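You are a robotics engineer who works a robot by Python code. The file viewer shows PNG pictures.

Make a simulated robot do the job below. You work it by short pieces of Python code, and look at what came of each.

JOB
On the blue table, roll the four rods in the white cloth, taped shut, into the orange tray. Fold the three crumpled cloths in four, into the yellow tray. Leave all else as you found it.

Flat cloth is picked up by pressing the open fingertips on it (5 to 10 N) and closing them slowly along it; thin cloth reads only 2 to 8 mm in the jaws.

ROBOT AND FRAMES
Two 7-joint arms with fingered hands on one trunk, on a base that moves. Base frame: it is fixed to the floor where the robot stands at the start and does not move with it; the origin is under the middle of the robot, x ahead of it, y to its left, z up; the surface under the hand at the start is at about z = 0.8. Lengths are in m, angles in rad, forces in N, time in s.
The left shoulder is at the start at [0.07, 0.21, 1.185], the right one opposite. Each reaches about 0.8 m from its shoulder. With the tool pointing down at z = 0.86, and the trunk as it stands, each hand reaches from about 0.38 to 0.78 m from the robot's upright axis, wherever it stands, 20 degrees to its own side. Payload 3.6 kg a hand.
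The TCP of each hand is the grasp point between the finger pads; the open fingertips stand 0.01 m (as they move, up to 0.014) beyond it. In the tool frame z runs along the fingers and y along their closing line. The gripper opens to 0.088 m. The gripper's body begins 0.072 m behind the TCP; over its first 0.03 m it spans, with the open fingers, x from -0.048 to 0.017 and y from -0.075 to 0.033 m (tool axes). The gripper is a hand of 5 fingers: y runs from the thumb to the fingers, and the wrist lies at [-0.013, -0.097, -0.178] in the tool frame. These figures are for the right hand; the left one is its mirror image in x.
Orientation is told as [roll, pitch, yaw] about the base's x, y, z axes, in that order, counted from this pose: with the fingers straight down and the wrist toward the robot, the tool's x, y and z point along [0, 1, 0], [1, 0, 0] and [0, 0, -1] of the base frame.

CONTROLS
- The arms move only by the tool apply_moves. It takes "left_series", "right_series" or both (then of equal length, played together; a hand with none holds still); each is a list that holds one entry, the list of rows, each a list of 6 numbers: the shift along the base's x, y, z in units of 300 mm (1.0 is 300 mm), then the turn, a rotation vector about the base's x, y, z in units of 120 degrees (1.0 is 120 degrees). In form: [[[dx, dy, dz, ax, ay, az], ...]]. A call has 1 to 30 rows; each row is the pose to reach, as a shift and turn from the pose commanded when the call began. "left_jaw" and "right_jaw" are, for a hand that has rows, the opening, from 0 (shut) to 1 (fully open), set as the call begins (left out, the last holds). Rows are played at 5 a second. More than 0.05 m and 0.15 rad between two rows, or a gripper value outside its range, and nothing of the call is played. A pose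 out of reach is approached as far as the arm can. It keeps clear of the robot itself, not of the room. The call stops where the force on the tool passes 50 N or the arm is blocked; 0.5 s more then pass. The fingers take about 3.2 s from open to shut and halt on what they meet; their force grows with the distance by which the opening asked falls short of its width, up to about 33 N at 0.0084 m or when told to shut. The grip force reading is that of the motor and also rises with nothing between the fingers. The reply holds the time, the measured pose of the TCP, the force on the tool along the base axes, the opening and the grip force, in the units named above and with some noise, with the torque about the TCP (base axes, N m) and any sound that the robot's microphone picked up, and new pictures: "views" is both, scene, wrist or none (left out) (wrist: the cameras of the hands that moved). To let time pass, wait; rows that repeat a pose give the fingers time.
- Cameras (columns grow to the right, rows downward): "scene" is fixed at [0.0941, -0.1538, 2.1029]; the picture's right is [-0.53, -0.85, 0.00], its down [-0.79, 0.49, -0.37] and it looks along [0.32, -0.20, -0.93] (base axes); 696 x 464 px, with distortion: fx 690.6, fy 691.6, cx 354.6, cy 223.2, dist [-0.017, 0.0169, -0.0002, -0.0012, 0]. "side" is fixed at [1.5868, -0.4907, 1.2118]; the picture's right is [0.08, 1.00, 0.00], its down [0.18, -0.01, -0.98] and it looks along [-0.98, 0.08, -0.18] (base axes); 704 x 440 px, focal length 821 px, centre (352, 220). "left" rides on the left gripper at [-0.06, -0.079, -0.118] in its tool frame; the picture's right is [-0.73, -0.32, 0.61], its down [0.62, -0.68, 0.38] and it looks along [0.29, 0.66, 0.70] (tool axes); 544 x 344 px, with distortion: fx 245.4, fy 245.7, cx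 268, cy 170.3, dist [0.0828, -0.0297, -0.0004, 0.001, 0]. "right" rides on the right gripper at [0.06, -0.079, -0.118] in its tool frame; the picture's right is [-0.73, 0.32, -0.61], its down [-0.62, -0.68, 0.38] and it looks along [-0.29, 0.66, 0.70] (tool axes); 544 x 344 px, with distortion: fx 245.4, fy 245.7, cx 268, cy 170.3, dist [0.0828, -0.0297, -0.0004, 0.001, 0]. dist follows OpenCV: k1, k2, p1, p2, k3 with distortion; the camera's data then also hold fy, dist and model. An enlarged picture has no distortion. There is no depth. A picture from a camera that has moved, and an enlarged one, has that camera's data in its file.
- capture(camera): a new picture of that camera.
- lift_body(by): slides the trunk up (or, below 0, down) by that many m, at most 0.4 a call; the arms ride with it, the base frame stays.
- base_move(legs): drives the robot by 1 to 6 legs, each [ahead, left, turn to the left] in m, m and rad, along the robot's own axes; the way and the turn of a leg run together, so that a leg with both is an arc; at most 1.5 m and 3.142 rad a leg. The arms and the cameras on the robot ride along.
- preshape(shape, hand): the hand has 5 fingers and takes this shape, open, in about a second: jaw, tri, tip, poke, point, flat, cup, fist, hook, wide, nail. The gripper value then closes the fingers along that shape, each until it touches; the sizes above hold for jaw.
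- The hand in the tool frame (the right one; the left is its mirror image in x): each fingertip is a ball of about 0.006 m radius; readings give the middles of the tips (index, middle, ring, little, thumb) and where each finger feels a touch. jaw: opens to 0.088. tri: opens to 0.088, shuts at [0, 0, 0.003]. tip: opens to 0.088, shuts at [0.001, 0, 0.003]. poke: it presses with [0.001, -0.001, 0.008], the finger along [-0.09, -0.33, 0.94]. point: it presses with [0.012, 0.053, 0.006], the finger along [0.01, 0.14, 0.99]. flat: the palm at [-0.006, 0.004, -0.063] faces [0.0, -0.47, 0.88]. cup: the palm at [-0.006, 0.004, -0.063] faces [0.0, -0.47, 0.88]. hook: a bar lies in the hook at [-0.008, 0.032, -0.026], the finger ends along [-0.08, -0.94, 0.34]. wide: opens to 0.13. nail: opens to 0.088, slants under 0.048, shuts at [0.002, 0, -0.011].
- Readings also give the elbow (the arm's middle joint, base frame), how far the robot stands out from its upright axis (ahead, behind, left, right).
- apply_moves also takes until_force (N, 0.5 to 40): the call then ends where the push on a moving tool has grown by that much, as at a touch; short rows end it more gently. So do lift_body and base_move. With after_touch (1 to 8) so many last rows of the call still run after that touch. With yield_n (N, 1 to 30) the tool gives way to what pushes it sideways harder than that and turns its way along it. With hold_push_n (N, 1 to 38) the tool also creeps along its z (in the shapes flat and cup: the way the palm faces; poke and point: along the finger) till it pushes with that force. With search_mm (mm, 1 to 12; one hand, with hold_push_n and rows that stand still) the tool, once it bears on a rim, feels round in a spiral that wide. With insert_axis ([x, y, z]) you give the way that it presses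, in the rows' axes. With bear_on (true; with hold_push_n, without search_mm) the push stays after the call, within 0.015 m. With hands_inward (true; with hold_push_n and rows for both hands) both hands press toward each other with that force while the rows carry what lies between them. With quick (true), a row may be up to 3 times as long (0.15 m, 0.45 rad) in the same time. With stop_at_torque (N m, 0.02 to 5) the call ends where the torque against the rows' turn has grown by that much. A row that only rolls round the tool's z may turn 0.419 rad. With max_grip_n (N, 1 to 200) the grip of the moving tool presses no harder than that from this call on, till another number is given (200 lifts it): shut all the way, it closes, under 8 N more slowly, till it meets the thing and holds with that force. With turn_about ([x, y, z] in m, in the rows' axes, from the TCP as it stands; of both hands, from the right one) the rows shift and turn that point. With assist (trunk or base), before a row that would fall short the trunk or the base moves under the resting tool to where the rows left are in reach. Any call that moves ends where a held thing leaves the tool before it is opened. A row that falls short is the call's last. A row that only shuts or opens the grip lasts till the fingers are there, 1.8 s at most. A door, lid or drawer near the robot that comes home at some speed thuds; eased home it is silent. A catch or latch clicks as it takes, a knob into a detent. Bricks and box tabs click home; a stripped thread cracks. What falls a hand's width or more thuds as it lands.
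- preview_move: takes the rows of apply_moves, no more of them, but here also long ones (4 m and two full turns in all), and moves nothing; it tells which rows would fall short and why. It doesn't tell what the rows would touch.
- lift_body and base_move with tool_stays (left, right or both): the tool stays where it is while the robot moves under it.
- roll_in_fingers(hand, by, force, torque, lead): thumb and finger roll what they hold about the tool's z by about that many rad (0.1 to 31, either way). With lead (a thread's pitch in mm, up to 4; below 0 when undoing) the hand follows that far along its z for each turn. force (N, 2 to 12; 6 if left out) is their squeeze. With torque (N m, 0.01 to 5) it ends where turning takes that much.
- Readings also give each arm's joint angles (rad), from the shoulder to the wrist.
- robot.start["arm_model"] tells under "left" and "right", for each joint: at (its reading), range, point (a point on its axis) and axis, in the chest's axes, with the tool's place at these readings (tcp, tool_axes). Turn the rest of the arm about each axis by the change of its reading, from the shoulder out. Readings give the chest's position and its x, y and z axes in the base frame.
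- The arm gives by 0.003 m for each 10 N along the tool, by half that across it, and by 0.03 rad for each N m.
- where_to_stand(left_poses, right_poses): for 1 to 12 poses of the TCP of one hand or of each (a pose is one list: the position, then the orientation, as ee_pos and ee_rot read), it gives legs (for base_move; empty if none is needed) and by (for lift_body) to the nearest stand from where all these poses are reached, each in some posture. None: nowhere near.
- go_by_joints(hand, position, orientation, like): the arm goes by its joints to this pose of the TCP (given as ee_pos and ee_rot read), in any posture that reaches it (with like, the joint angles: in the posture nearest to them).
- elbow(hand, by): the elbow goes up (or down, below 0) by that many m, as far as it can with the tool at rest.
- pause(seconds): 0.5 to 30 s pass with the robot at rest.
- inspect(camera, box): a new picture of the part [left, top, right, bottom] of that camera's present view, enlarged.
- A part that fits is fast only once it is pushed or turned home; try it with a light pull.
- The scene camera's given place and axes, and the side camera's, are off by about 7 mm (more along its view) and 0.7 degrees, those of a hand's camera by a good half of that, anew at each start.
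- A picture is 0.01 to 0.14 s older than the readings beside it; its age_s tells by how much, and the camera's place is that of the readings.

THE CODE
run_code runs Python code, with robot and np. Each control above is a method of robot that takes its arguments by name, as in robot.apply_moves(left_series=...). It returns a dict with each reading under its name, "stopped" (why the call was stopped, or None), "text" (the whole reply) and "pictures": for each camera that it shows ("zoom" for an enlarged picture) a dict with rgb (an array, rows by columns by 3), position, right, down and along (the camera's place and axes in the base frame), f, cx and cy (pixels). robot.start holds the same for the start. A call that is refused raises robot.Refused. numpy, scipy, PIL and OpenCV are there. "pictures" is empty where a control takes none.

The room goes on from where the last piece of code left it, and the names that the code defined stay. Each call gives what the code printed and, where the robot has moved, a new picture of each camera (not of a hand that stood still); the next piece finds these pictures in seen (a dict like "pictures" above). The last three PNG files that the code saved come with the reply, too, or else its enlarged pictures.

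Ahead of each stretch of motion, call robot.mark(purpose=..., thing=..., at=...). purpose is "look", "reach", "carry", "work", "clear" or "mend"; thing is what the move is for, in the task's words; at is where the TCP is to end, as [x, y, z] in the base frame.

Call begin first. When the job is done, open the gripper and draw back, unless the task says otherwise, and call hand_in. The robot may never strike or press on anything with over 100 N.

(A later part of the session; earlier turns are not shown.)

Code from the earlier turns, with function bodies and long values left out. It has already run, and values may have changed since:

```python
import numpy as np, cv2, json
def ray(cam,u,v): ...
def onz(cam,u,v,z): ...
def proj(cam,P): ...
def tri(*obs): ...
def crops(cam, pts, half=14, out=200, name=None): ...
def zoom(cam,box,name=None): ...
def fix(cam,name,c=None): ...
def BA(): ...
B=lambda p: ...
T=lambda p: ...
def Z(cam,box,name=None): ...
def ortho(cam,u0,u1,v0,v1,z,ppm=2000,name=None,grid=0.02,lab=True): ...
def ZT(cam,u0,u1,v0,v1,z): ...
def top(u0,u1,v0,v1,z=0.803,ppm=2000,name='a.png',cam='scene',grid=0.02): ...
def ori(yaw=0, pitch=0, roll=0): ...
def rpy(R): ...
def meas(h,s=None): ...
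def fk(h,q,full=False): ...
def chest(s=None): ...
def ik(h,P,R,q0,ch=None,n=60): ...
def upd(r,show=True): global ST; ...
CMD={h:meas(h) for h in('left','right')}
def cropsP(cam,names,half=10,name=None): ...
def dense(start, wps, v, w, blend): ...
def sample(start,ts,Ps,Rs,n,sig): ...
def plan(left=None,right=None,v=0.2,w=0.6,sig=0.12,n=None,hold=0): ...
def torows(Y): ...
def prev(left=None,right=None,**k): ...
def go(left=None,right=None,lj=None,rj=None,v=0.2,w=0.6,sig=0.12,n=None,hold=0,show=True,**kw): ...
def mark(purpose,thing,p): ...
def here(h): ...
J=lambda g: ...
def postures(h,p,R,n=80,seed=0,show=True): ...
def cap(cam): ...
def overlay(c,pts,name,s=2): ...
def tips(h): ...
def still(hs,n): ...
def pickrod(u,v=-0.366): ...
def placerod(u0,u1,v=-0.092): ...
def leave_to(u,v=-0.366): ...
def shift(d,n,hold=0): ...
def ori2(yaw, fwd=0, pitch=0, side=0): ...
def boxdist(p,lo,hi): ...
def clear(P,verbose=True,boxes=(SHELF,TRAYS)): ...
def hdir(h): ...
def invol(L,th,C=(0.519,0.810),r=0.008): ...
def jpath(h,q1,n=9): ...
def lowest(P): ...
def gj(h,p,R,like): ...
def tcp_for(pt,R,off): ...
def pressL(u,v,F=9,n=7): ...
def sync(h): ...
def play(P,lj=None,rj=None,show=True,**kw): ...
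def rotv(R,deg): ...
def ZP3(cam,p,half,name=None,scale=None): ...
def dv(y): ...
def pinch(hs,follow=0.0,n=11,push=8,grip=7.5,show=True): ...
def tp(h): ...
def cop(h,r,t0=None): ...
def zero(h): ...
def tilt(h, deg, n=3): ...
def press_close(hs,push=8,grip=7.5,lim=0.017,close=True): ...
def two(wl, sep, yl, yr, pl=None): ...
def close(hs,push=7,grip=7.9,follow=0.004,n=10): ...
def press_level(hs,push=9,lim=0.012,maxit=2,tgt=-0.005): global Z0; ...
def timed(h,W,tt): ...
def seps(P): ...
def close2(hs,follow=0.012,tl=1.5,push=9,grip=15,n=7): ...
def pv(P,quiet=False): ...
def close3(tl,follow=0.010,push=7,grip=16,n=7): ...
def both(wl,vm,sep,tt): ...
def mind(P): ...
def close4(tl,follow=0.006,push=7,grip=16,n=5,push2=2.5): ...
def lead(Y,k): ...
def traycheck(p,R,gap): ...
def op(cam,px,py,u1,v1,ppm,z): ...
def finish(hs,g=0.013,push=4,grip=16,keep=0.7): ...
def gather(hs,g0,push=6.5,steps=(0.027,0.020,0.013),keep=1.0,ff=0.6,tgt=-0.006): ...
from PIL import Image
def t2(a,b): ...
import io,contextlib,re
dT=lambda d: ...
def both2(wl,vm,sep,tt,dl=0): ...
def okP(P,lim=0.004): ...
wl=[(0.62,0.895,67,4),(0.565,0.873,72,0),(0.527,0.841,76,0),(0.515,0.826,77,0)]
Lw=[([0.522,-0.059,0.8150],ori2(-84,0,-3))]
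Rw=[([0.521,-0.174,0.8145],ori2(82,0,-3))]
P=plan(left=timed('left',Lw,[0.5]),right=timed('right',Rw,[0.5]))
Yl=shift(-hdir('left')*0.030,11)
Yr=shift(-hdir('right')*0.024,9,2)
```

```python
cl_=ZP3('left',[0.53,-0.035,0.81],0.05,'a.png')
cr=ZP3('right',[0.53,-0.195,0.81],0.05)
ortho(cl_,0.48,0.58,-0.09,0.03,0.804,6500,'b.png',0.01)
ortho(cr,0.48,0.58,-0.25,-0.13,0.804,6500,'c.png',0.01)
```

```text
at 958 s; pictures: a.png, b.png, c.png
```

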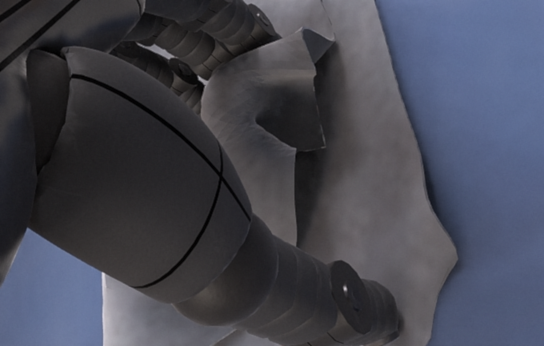

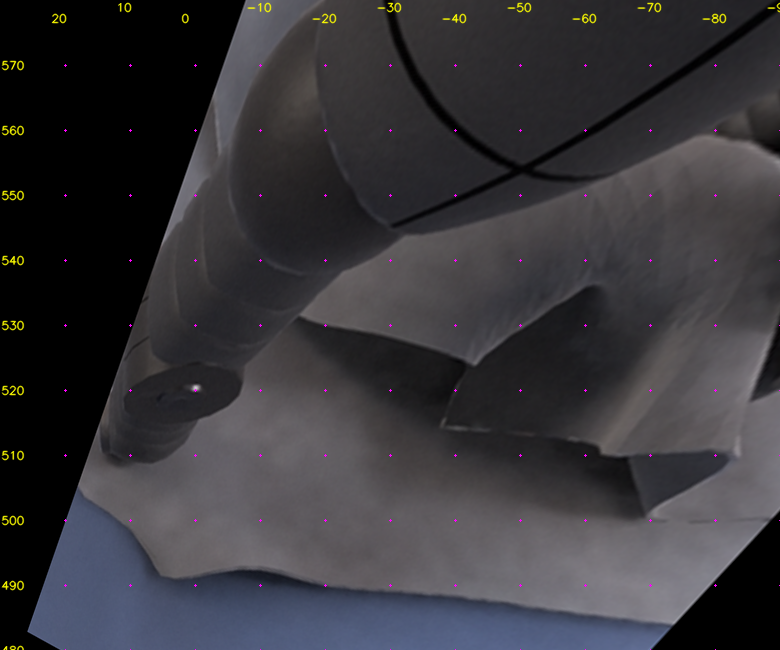

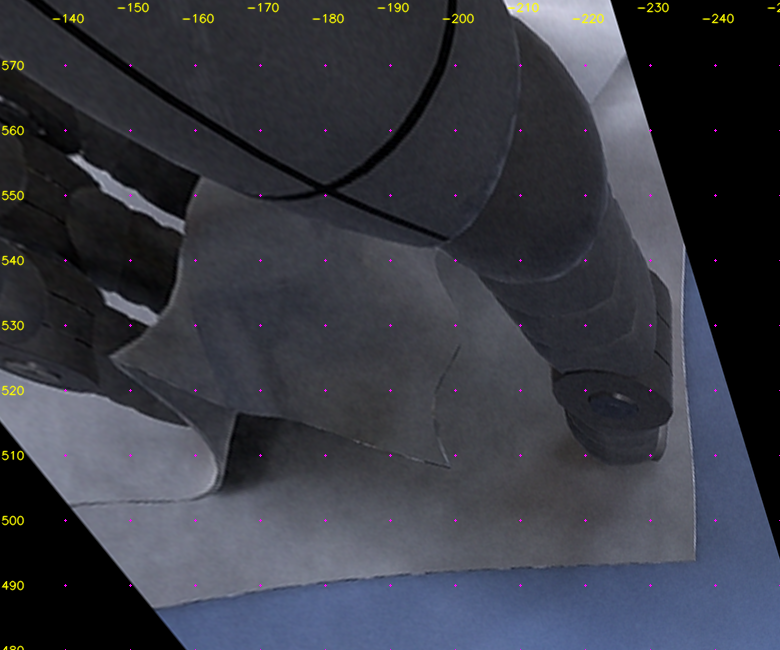

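```python
RL=ori(-88,3);RR=ori(86,3)
pl=tcp_for([0.5215,-0.046,0.809],RL,(-0.005,0.021,0.003));pr=tcp_for([0.521,-0.188,0.809],RR,(0.005,0.021,0.003))
print(pl,pr)
a,b=here('left'),here('right')
P=plan(left=[(a+[0,0,0.028],CMD['left'][1])],right=[(b+[0,0,0.028],CMD['right'][1])],v=0.08)
mark('work','grey cloth',pr)
play(P,show=False)
P=plan(left=timed('left',[(pl+[0,0.004,0.026],RL),(pl+[0,0.001,0.002],RL)],[1.1,0.6]),right=timed('right',[(pr+[0,-0.004,0.026],RR),(pr+[0,-0.001,0.002],RR)],[1.1,0.6]))
play(P,lj=J(0.03),rj=J(0.03))
r=play(still(['left','right'],4),hold_push_n=3.5)
print(tp('left'),tp('right'))
cl_=ZP3('left',[0.53,-0.035,0.81],0.05,'a.png')
cr=ZP3('right',[0.53,-0.195,0.81],0.05,'b.png')
ZP3('side',[0.56,-0.115,0.83],0.10,'c.png')
```

```text
[ 0.5258 -0.025   0.8131] [ 0.5245 -0.2091  0.8131]
t=962.3 stop=None
  l [ 0.5253 -0.0238  0.8152] ypr [-87.6   2.8   0.1] F [-0.9 -0.2  1.5] gap 0.0298 grip 0.2
  r [ 0.525  -0.2104  0.8152] ypr [85.6  2.9  0.6] F [-0.1 -0.   0.3] gap 0.0306 grip 0.0
t=963.7 stop=None
  l [ 0.5252 -0.0236  0.8135] ypr [-87.6   2.8   0.1] F [-0.2 -0.2  1.8] gap 0.0315 grip 0.1
  r [ 0.525  -0.2104  0.8127] ypr [85.6  2.9  0.5] F [0.8 0.1 2.5] gap 0.0298 grip 0.1
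[[ 0.5216 -0.0447  0.8089]
 [ 0.5351 -0.0446  0.8092]
 [ 0.5492 -0.0439  0.8128]
 [ 0.5619 -0.0453  0.822 ]
 [ 0.5241 -0.0017  0.8125]] [[ 0.5215 -0.1887  0.8085]
 [ 0.5353 -0.1914  0.8088]
 [ 0.5498 -0.1912  0.8117]
 [ 0.5627 -0.1899  0.8215]
 [ 0.5228 -0.2324  0.8113]]
at 964 s; pictures: scene, right, left, side, a.png, b.png, c.png
```

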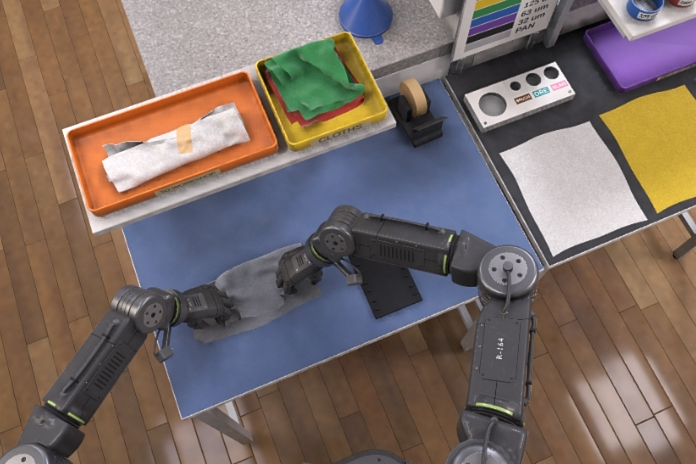

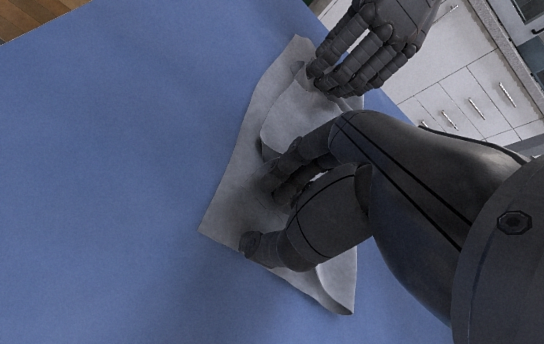

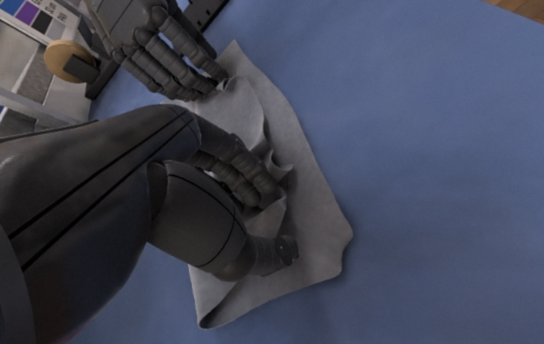

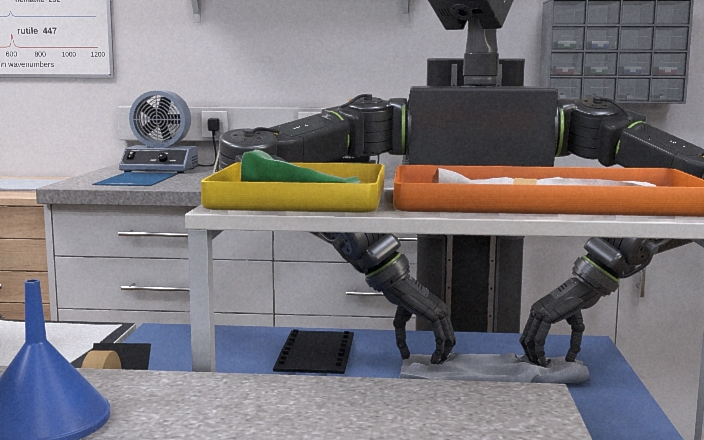

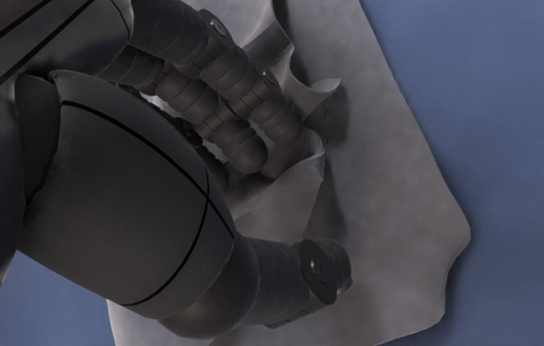

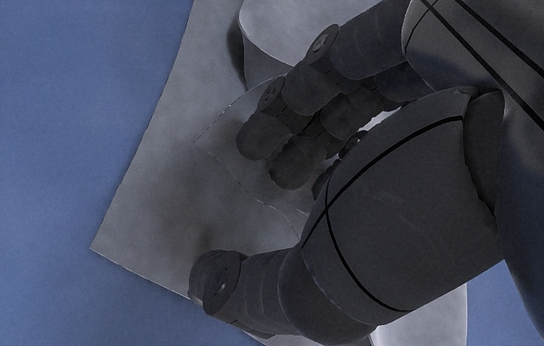

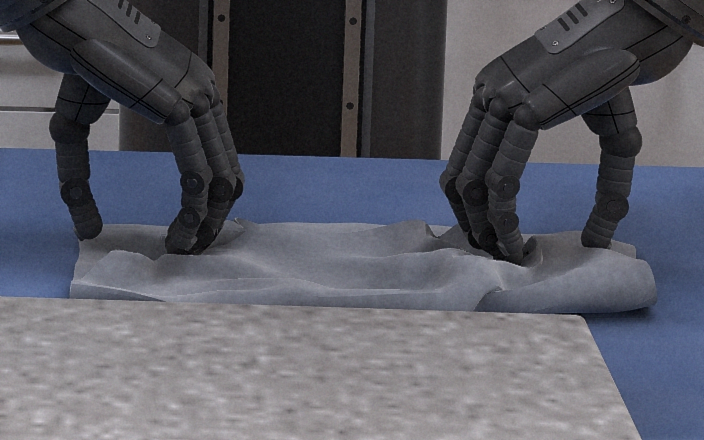

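```python
Yl=shift(dT([-0.005,0.048,0]),8,1);Yr=shift(dT([-0.004,-0.039,0]),8,1)
mark('work','grey cloth',here('right')+[-0.004,-0.039,0])
r=play({'left':lead(Yl,1),'right':lead(Yr,1)},hold_push_n=3.5)
print(tp('left')[0],tp('right')[0])
top(0.44,0.66,-0.28,0.06,z=0.803,ppm=2800,name='a.png')
cl_=ZP3('left',[0.53,-0.01,0.805],0.06,'b.png')
cr=ZP3('right',[0.53,-0.215,0.805],0.06,'c.png')
```

```text
t=966.4 stop=None
  l [0.5201 0.0244 0.8132] ypr [-87.7   2.8   0.2] F [-0.8 -1.2  1.2] gap 0.0308 grip 0.0
  r [ 0.5202 -0.2497  0.8123] ypr [85.6  2.8  0.6] F [-0.2  1.4  3.3] gap 0.0304 grip 0.0
[0.5157 0.0042 0.8094] [ 0.5163 -0.2283  0.8079]
at 967 s; pictures: scene, right, left, side, a.png, b.png, c.png
```

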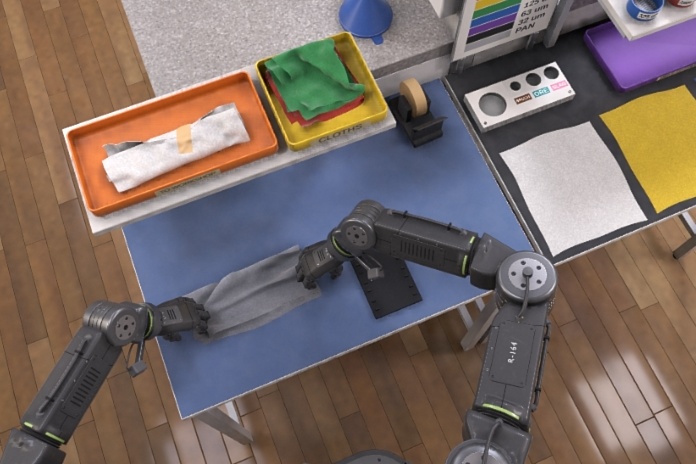

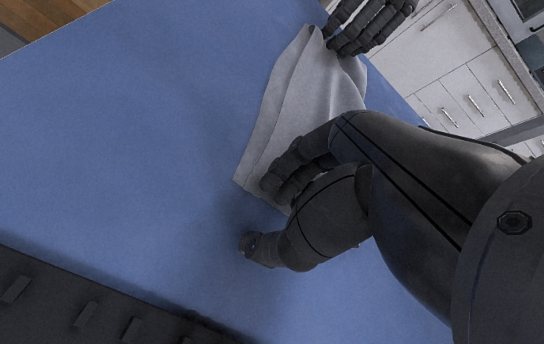

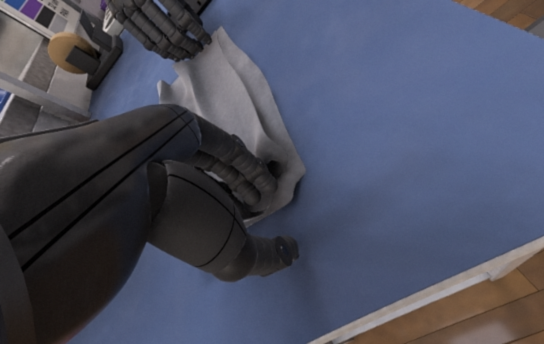

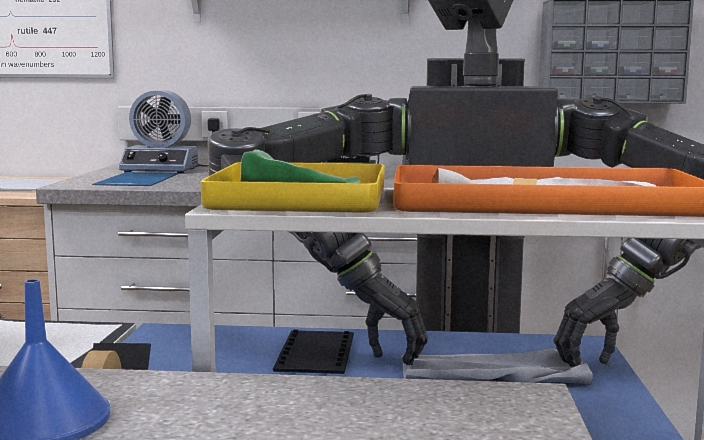

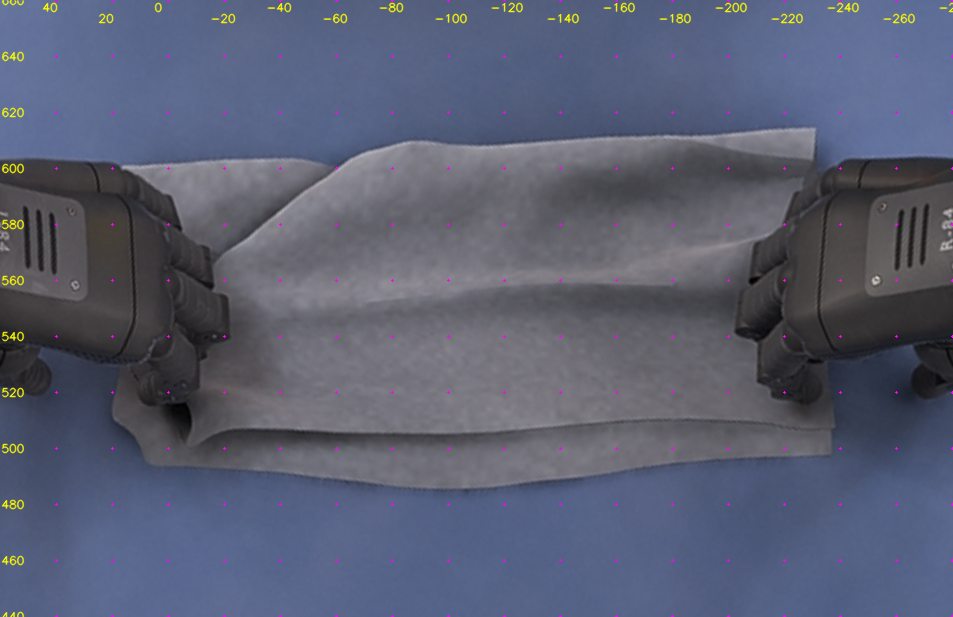

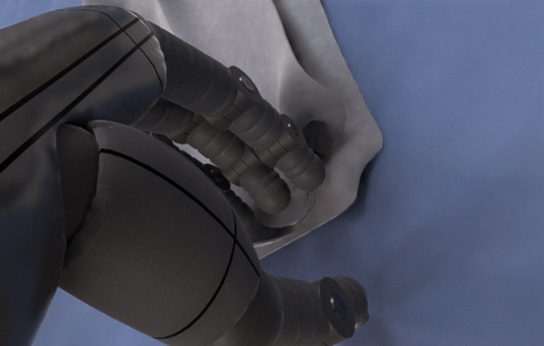

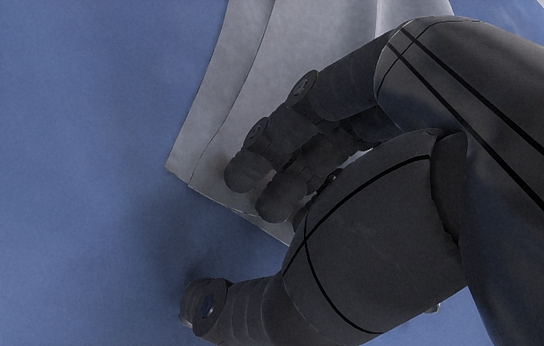

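```python
a,b=here('left'),here('right')
P=plan(left=[(a+[0,0.002,0.03],CMD['left'][1],0.07),([0.56,0.035,0.865],ori(-88,0))],right=[(b+[0,-0.002,0.03],CMD['right'][1],0.07),([0.49,-0.235,0.865],ori(90,0))],v=0.1)
if okP(P):
    mark('clear','grey cloth',[0.49,-0.235,0.865])
    play(P)
    cs=top(0.44,0.66,-0.28,0.06,z=0.803,ppm=2800,name='a.png')
    cl_=ZP3('left',[0.55,-0.02,0.805],0.08,'b.png')
    ZP3('side',[0.56,-0.11,0.82],0.10,'c.png')
```

```text
t=968.5 stop=None
  l [0.5605 0.0349 0.8649] ypr [-87.9   0.2  -0.2] F [-1.2 -0.4 -0.6] gap 0.0313 grip 0.0
  r [ 0.49   -0.235   0.8653] ypr [89.9  0.   0.3] F [ 0.4  0.1 -0.6] gap 0.0299 grip 0.1
at 968 s; pictures: scene, right, left, side, a.png, b.png, c.png
```

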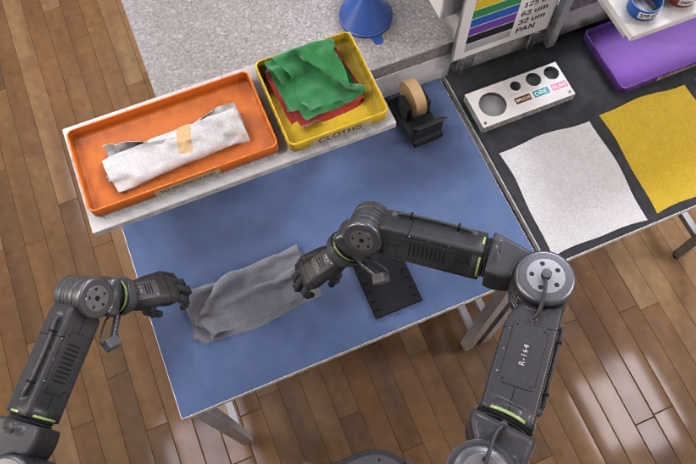

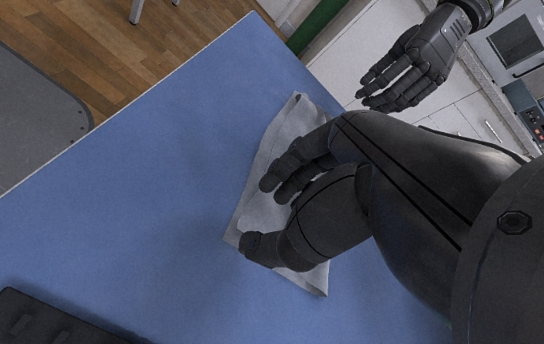

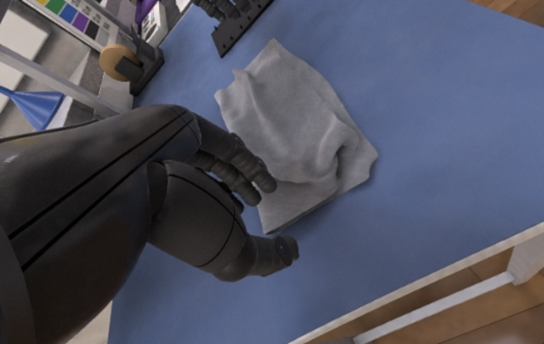

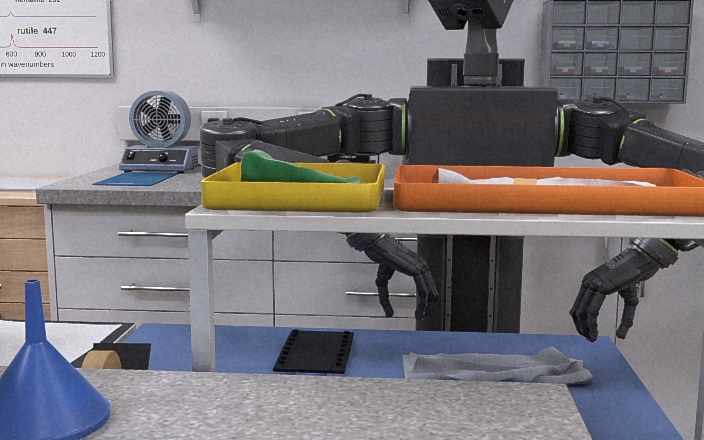

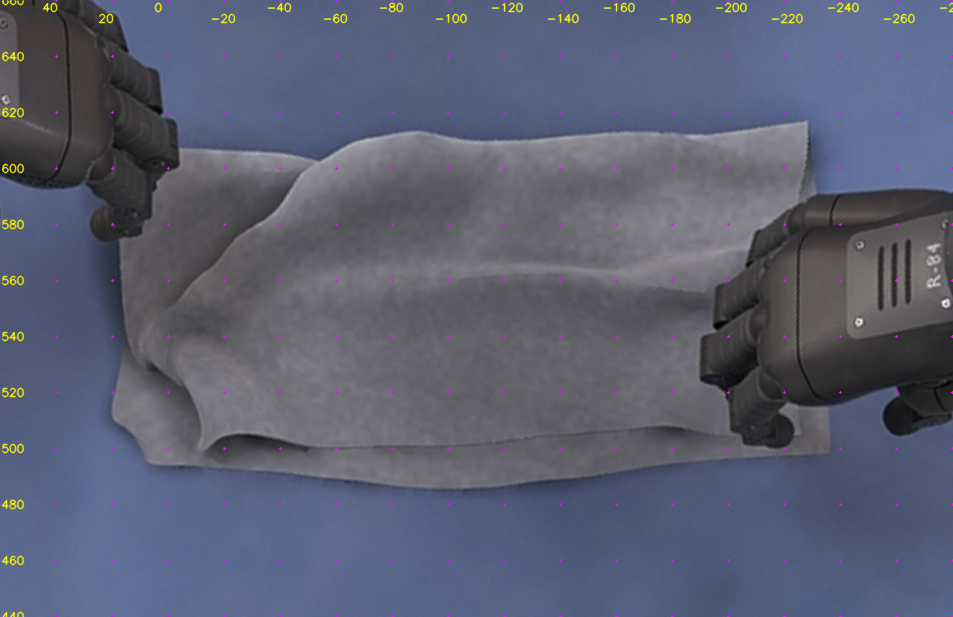

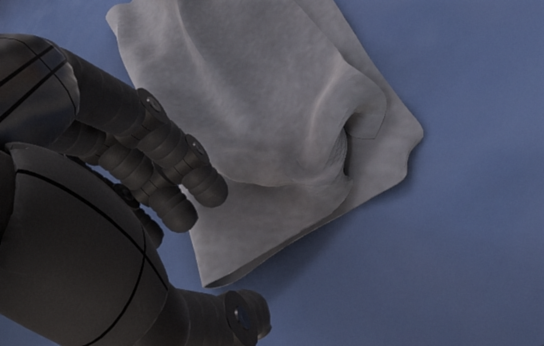

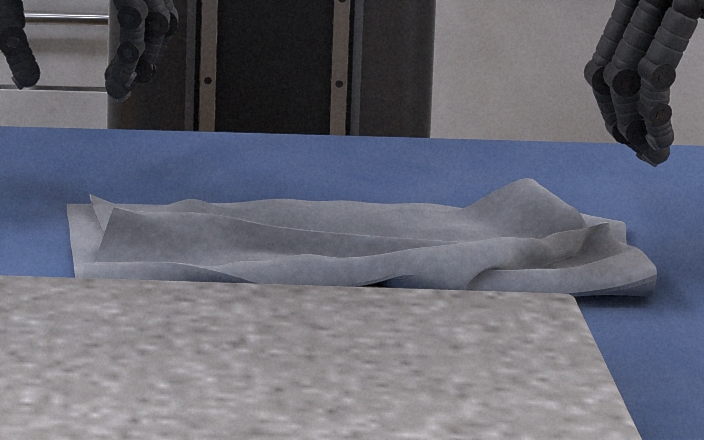

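```python
RL=ori(-90,-0.8);RR=ori(91,-0.8)
pl=np.array([0.585,-0.108,0.83]);pr=np.array([0.4935,-0.117,0.822])
P=plan(left=[([0.583,-0.07,0.852],RL),(pl,RL,0.07)],right=[([0.493,-0.14,0.84],RR),(pr,RR,0.06)],v=0.13)
pv(P);print(mind(P))
if okP(P) and mind(P).min()>0.012:
    mark('reach','grey cloth',pr)
    play(P,lj=J(0.046),rj=J(0.052))
    print(tp('left'),tp('right'),mind(still(['left','right'],1)))
    cr=ZP3('right',[0.505,-0.12,0.805],0.06);ortho(cr,0.46,0.56,-0.18,-0.06,0.802,6500,'a.png',0.01)
    cl_=ZP3('left',[0.585,-0.10,0.805],0.06);ortho(cl_,0.53,0.63,-0.16,-0.04,0.806,6500,'b.png',0.01)
    ZP3('side',[0.56,-0.11,0.83],0.07,'c.png')
```

```text
['every row is in reach'] 10
left shelf clearance (np.float64(0.016), 5, 0) ik err 0.0001 q [ 1.28  0.3  -1.38  1.09  1.8  -1.1  -0.94] elbow [0.3698 0.1741 1.0254]
right shelf clearance (np.float64(0.103), 4, 0) ik err 0.0001 q [ 1.39  0.58 -1.66  1.63  1.82 -0.84 -0.7 ] elbow [ 0.3469 -0.4539  1.0549]
hands apart 0.02 9
left table clearance (np.float64(0.026), 9, 5)
right table clearance (np.float64(0.018), 9, 5)
[0.167 0.137 0.097 0.06  0.034 0.03  0.024 0.02  0.021 0.021]
t=971.0 stop=None
  l [ 0.5853 -0.1081  0.8289] ypr [-89.7  -0.3   0.1] F [ 0.   0.6 -0.4] gap 0.0451 grip 0.1
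  r [ 0.4933 -0.1169  0.8222] ypr [91.  -0.8  0.5] F [-0.1 -0.3 -0.1] gap 0.0510 grip 0.0
[[ 0.5803 -0.1368  0.8255]
 [ 0.5945 -0.1371  0.8262]
 [ 0.6086 -0.137   0.8282]
 [ 0.6217 -0.1395  0.8385]
 [ 0.5847 -0.0782  0.8263]] [[ 0.4878 -0.0858  0.8189]
 [ 0.5017 -0.0854  0.8187]
 [ 0.5162 -0.0838  0.8228]
 [ 0.5292 -0.0826  0.832 ]
 [ 0.4939 -0.1506  0.8195]] [0.022]
at 971 s; pictures: scene, right, left, side, a.png, b.png, c.png
```

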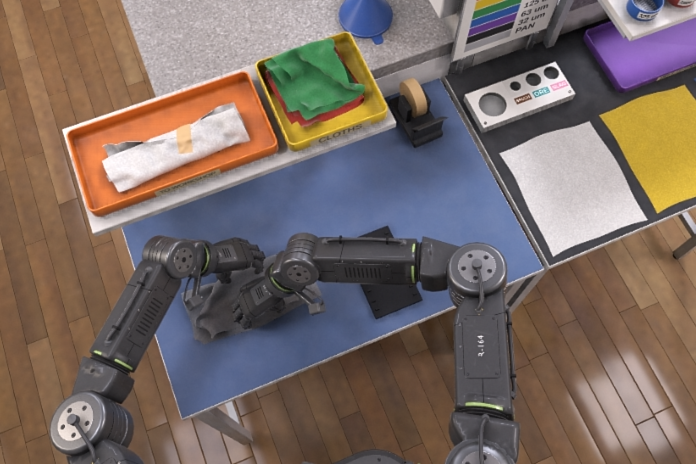

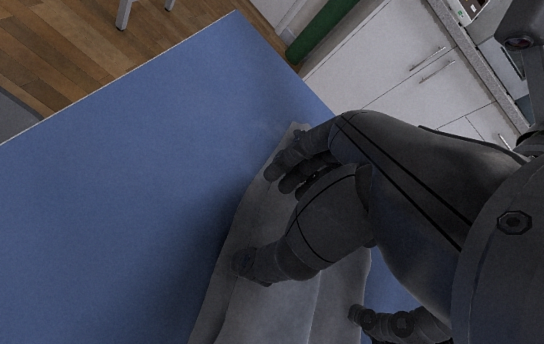

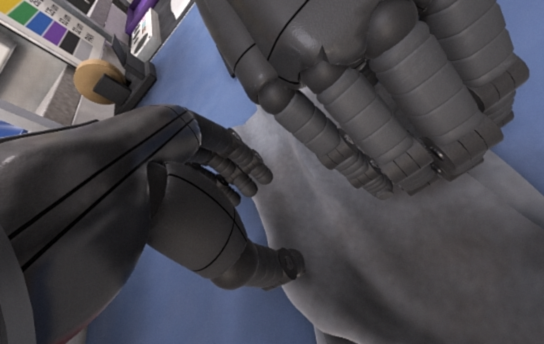

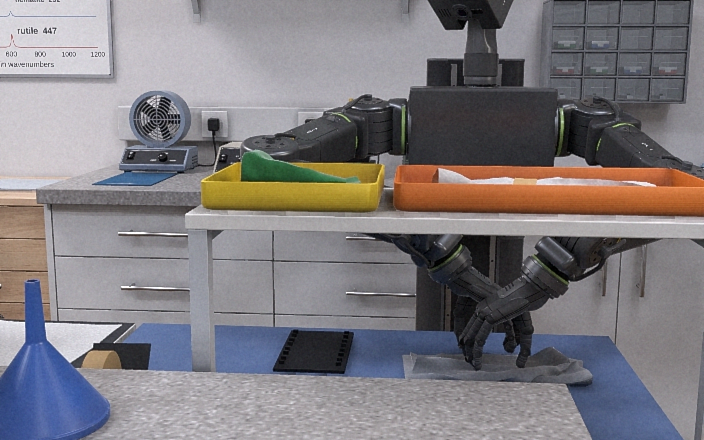

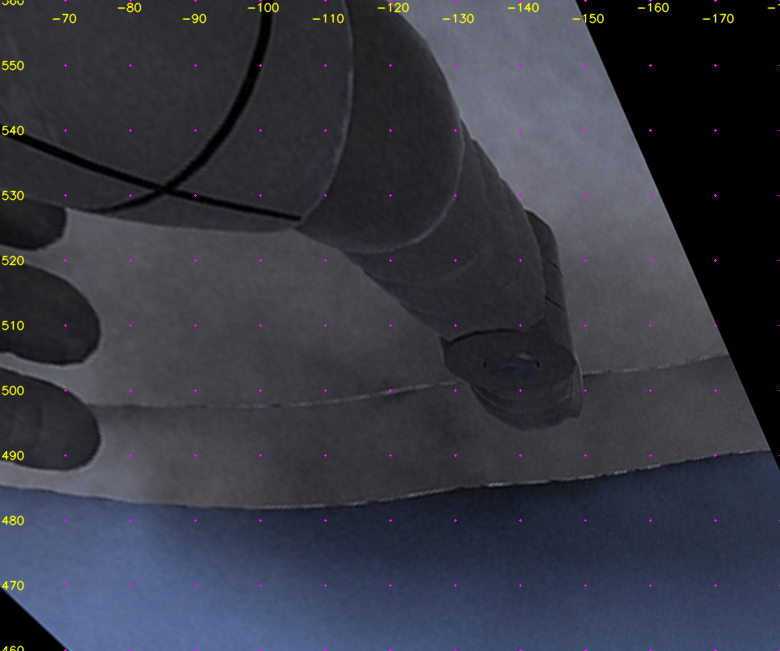

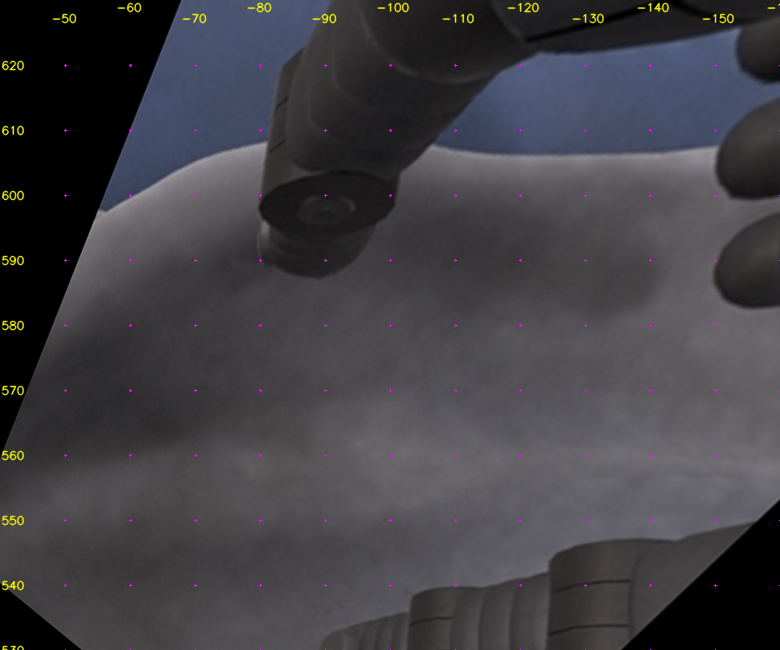

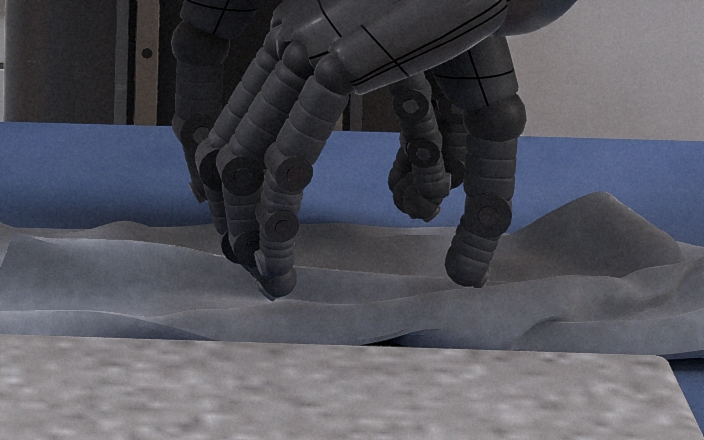

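```python
P=plan(left=timed('left',[([0.586,-0.108,0.8135],RL)],[0.6]),right=timed('right',[([0.4962,-0.117,0.8122],RR)],[0.6]))
mark('reach','grey cloth',[0.4962,-0.117,0.811])
play(P,show=False)
press_level(['left','right'],push=6.5,tgt=-0.008)
r=play(still(['left','right'],3),lj=J(0.026),rj=J(0.026),hold_push_n=6.5)
print(r['left_fingertips'],r['right_fingertips'])
ZP3('right',[0.50,-0.117,0.81],0.04,'a.png')
ZP3('left',[0.586,-0.108,0.81],0.04,'b.png')
ZP3('side',[0.56,-0.11,0.83],0.06,'c.png')
```

```text
cop {'left': (array([ 0.0072, -0.0106]), np.float64(-6.8)), 'right': (array([-0.0028, -0.0084]), np.float64(-8.8))} [None, None]
t=976.4 stop=None
  l [ 0.586  -0.1088  0.8101] ypr [-89.7  -0.9   0. ] F [-0.8 -2.2  6.3] gap 0.0138 grip 0.3
  r [ 0.496  -0.1158  0.8094] ypr [91.  -1.   0.3] F [-0.1  1.3  7.7] gap 0.0173 grip 1.0
[[-0.0049, 0.0087, 0.0029], [0.0101, 0.0101, 0.0024], [0.0231, 0.0049, 0.0005], [0.0359, 0.0066, -0.0103], [0.0007, -0.0117, 0.0012]] [[0.0049, 0.0095, 0.0016], [-0.01, 0.0124, 0.0019], [-0.0227, 0.0071, 0.0012], [-0.036, 0.009, -0.0103], [-0.0002, -0.0126, 0.0012]]
at 976 s; pictures: scene, right, left, side, a.png, b.png, c.png
```

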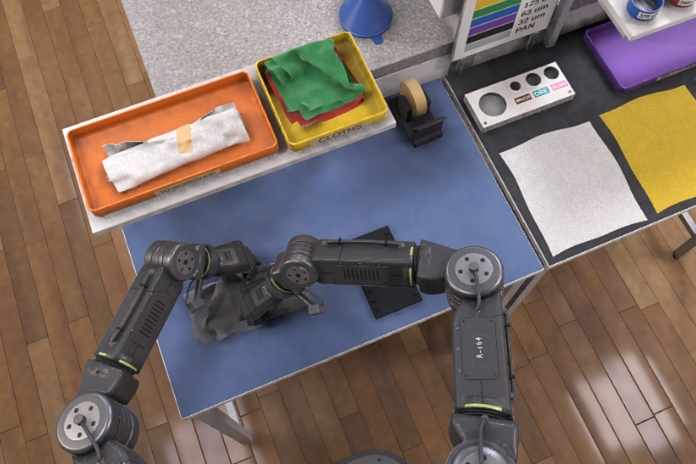

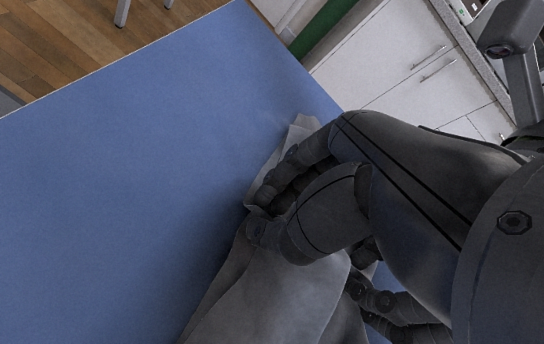

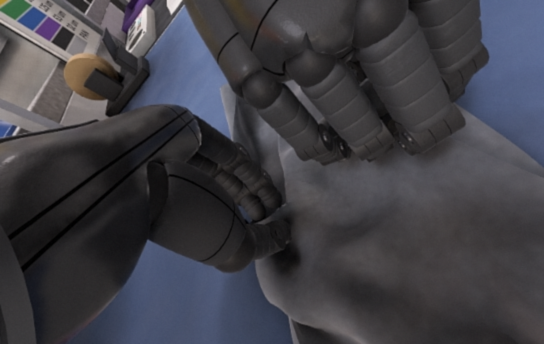

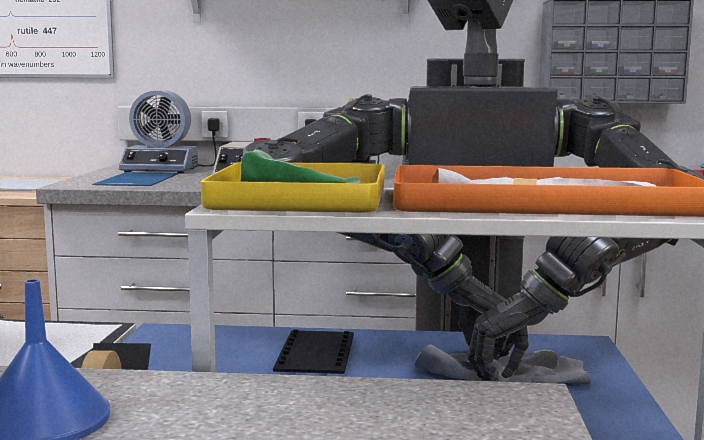

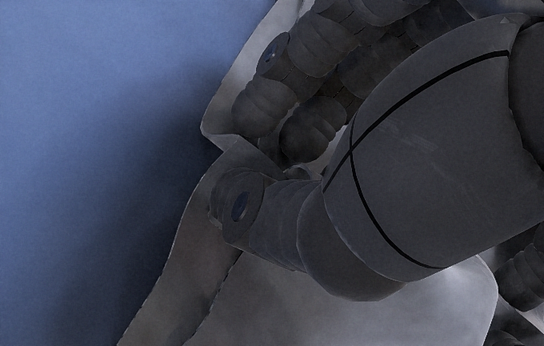

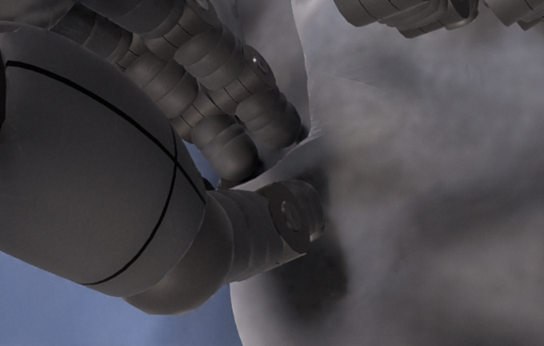

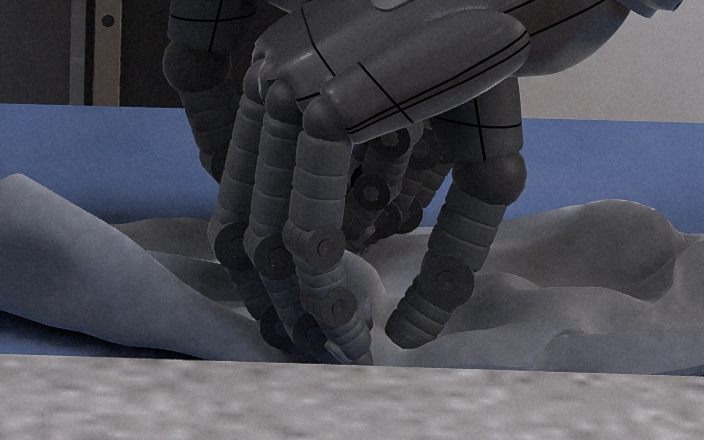

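```python
r=play(still(['left','right'],3),lj=0,rj=0,hold_push_n=2.5,max_grip_n=16)
print(r['left_fingertips'],r['right_fingertips'])
ZP3('right',[0.50,-0.117,0.81],0.04,'a.png')
ZP3('left',[0.586,-0.108,0.81],0.04,'b.png')
if min(r['left_grip_force'],r['right_grip_force'])>10:
    mark('work','grey cloth',[0.495,-0.115,0.835])
    r=play({h:shift(dT([0,0,0.022]),4) for h in('left','right')})
    ZP3('right',[0.50,-0.117,0.825],0.05,'a.png')
    ZP3('left',[0.586,-0.108,0.825],0.05,'b.png')
ZP3('side',[0.56,-0.11,0.83],0.09,'c.png')
```

```text
t=977.8 stop=None
  l [ 0.5857 -0.1084  0.8102] ypr [-89.7  -0.8  -0.1] F [-0.1 -0.9  3. ] gap 0.0044 grip 16.0
  r [ 0.4962 -0.1172  0.8097] ypr [91.  -0.8  0.5] F [-0.3  0.2  4.9] gap 0.0054 grip 15.6
[[-0.0061, 0.0061, 0.0034], [0.009, 0.0044, 0.0032], [0.0239, 0.0028, 0.001], [0.0364, 0.0032, -0.0102], [-0.0005, -0.0055, 0.0009]] [[0.0039, 0.0056, 0.0023], [-0.0087, 0.0047, 0.002], [-0.0228, 0.0028, 0.0011], [-0.0355, 0.0035, -0.0097], [0.0001, -0.0035, -0.0001]]
t=979.7 stop=None
  l [ 0.586  -0.1081  0.8308] ypr [-89.7  -0.7  -0.1] F [-0.7 -0.6 -1.1] gap 0.0000 grip 16.4
  r [ 0.4967 -0.1167  0.83  ] ypr [90.9 -0.8  0.5] F [ 0.1  0.3 -0.7] gap 0.0000 grip 16.3
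at 980 s; pictures: scene, right, left, side, a.png, b.png, c.png
```

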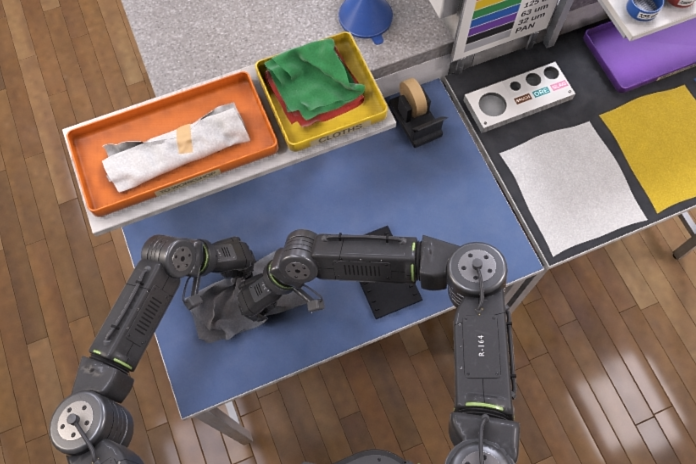

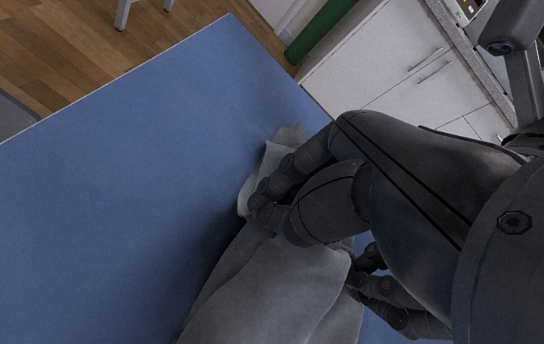

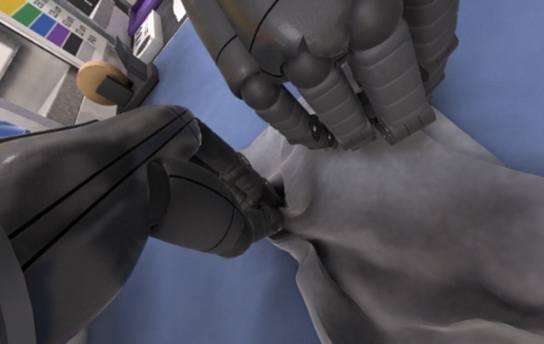

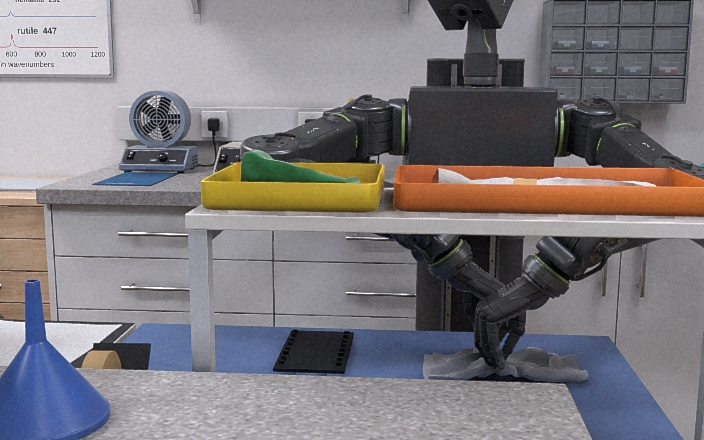

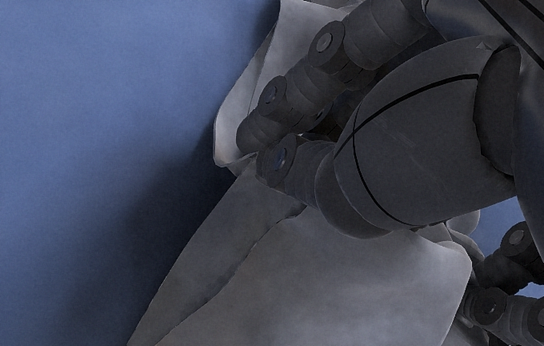

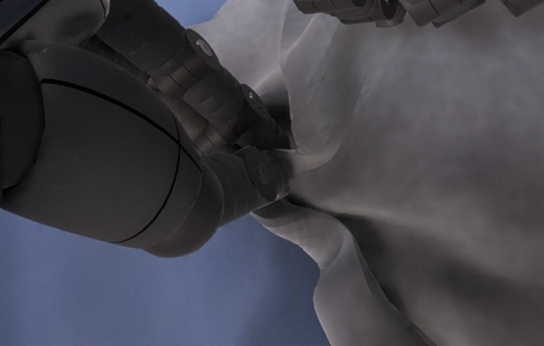

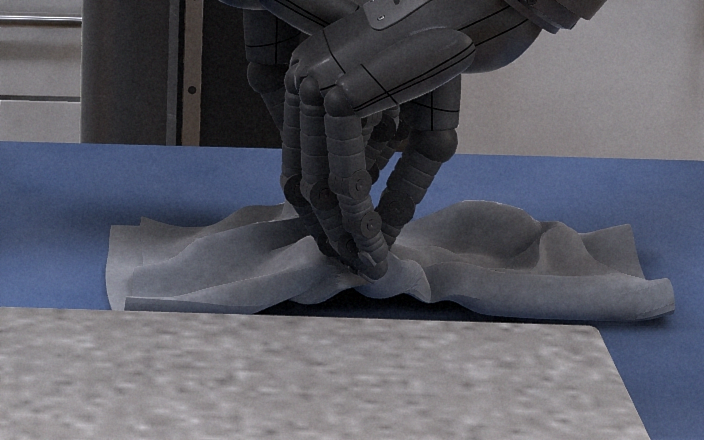

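```python
Lw=[([0.565,-0.118,0.875],ori(-90,0)),([0.553,-0.150,0.948],ori(-90,0))];Rw=[([0.4745,-0.122,0.875],ori(90,0)),([0.462,-0.152,0.948],ori(90,0))]
P=plan(left=timed('left',Lw,[0.7,0.9]),right=timed('right',Rw,[0.7,0.9]))
pv(P);seps(P);print(mind(P))
if okP(P):
    mark('work','grey cloth',Rw[-1][0])
    play(P)
    ZP3('side',[0.51,-0.15,0.88],0.10,'a.png')
    Image.fromarray(cap('left')['rgb']).resize((1088,688)).save('b.png')
    Image.fromarray(cap('right')['rgb']).resize((1088,688)).save('c.png')
```

```text
['every row is in reach'] 10
left shelf clearance (np.float64(0.021), 1, 0) ik err 0.0001 q [ 1.48  0.29 -1.36  1.29  1.8  -1.19 -0.63] elbow [0.3811 0.1702 1.0839]
right shelf clearance (np.float64(0.103), 0, 0) ik err 0.0 q [ 1.61  0.76 -1.56  1.88  1.92 -1.02 -0.53] elbow [ 0.3229 -0.499   1.1162]
hands apart 0.018 0
left table clearance (np.float64(0.03), 0, 5)
right table clearance (np.float64(0.029), 0, 5)
sep [0.09  0.09  0.09  0.09  0.091 0.091 0.091 0.091 0.091 0.091]
[0.02  0.02  0.021 0.022 0.022 0.022 0.022 0.022 0.023 0.023]
t=982.6 stop=None
  l [ 0.5537 -0.1499  0.9478] ypr [-89.7   0.3   0.2] F [-0.7 -0.   0.2] gap 0.0000 grip 16.2
  r [ 0.4623 -0.1524  0.9477] ypr [90.  -0.1  0.3] F [ 0.2  0.3 -0.9] gap 0.0000 grip 16.1
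at 983 s; pictures: scene, right, left, side, a.png, b.png, c.png
```

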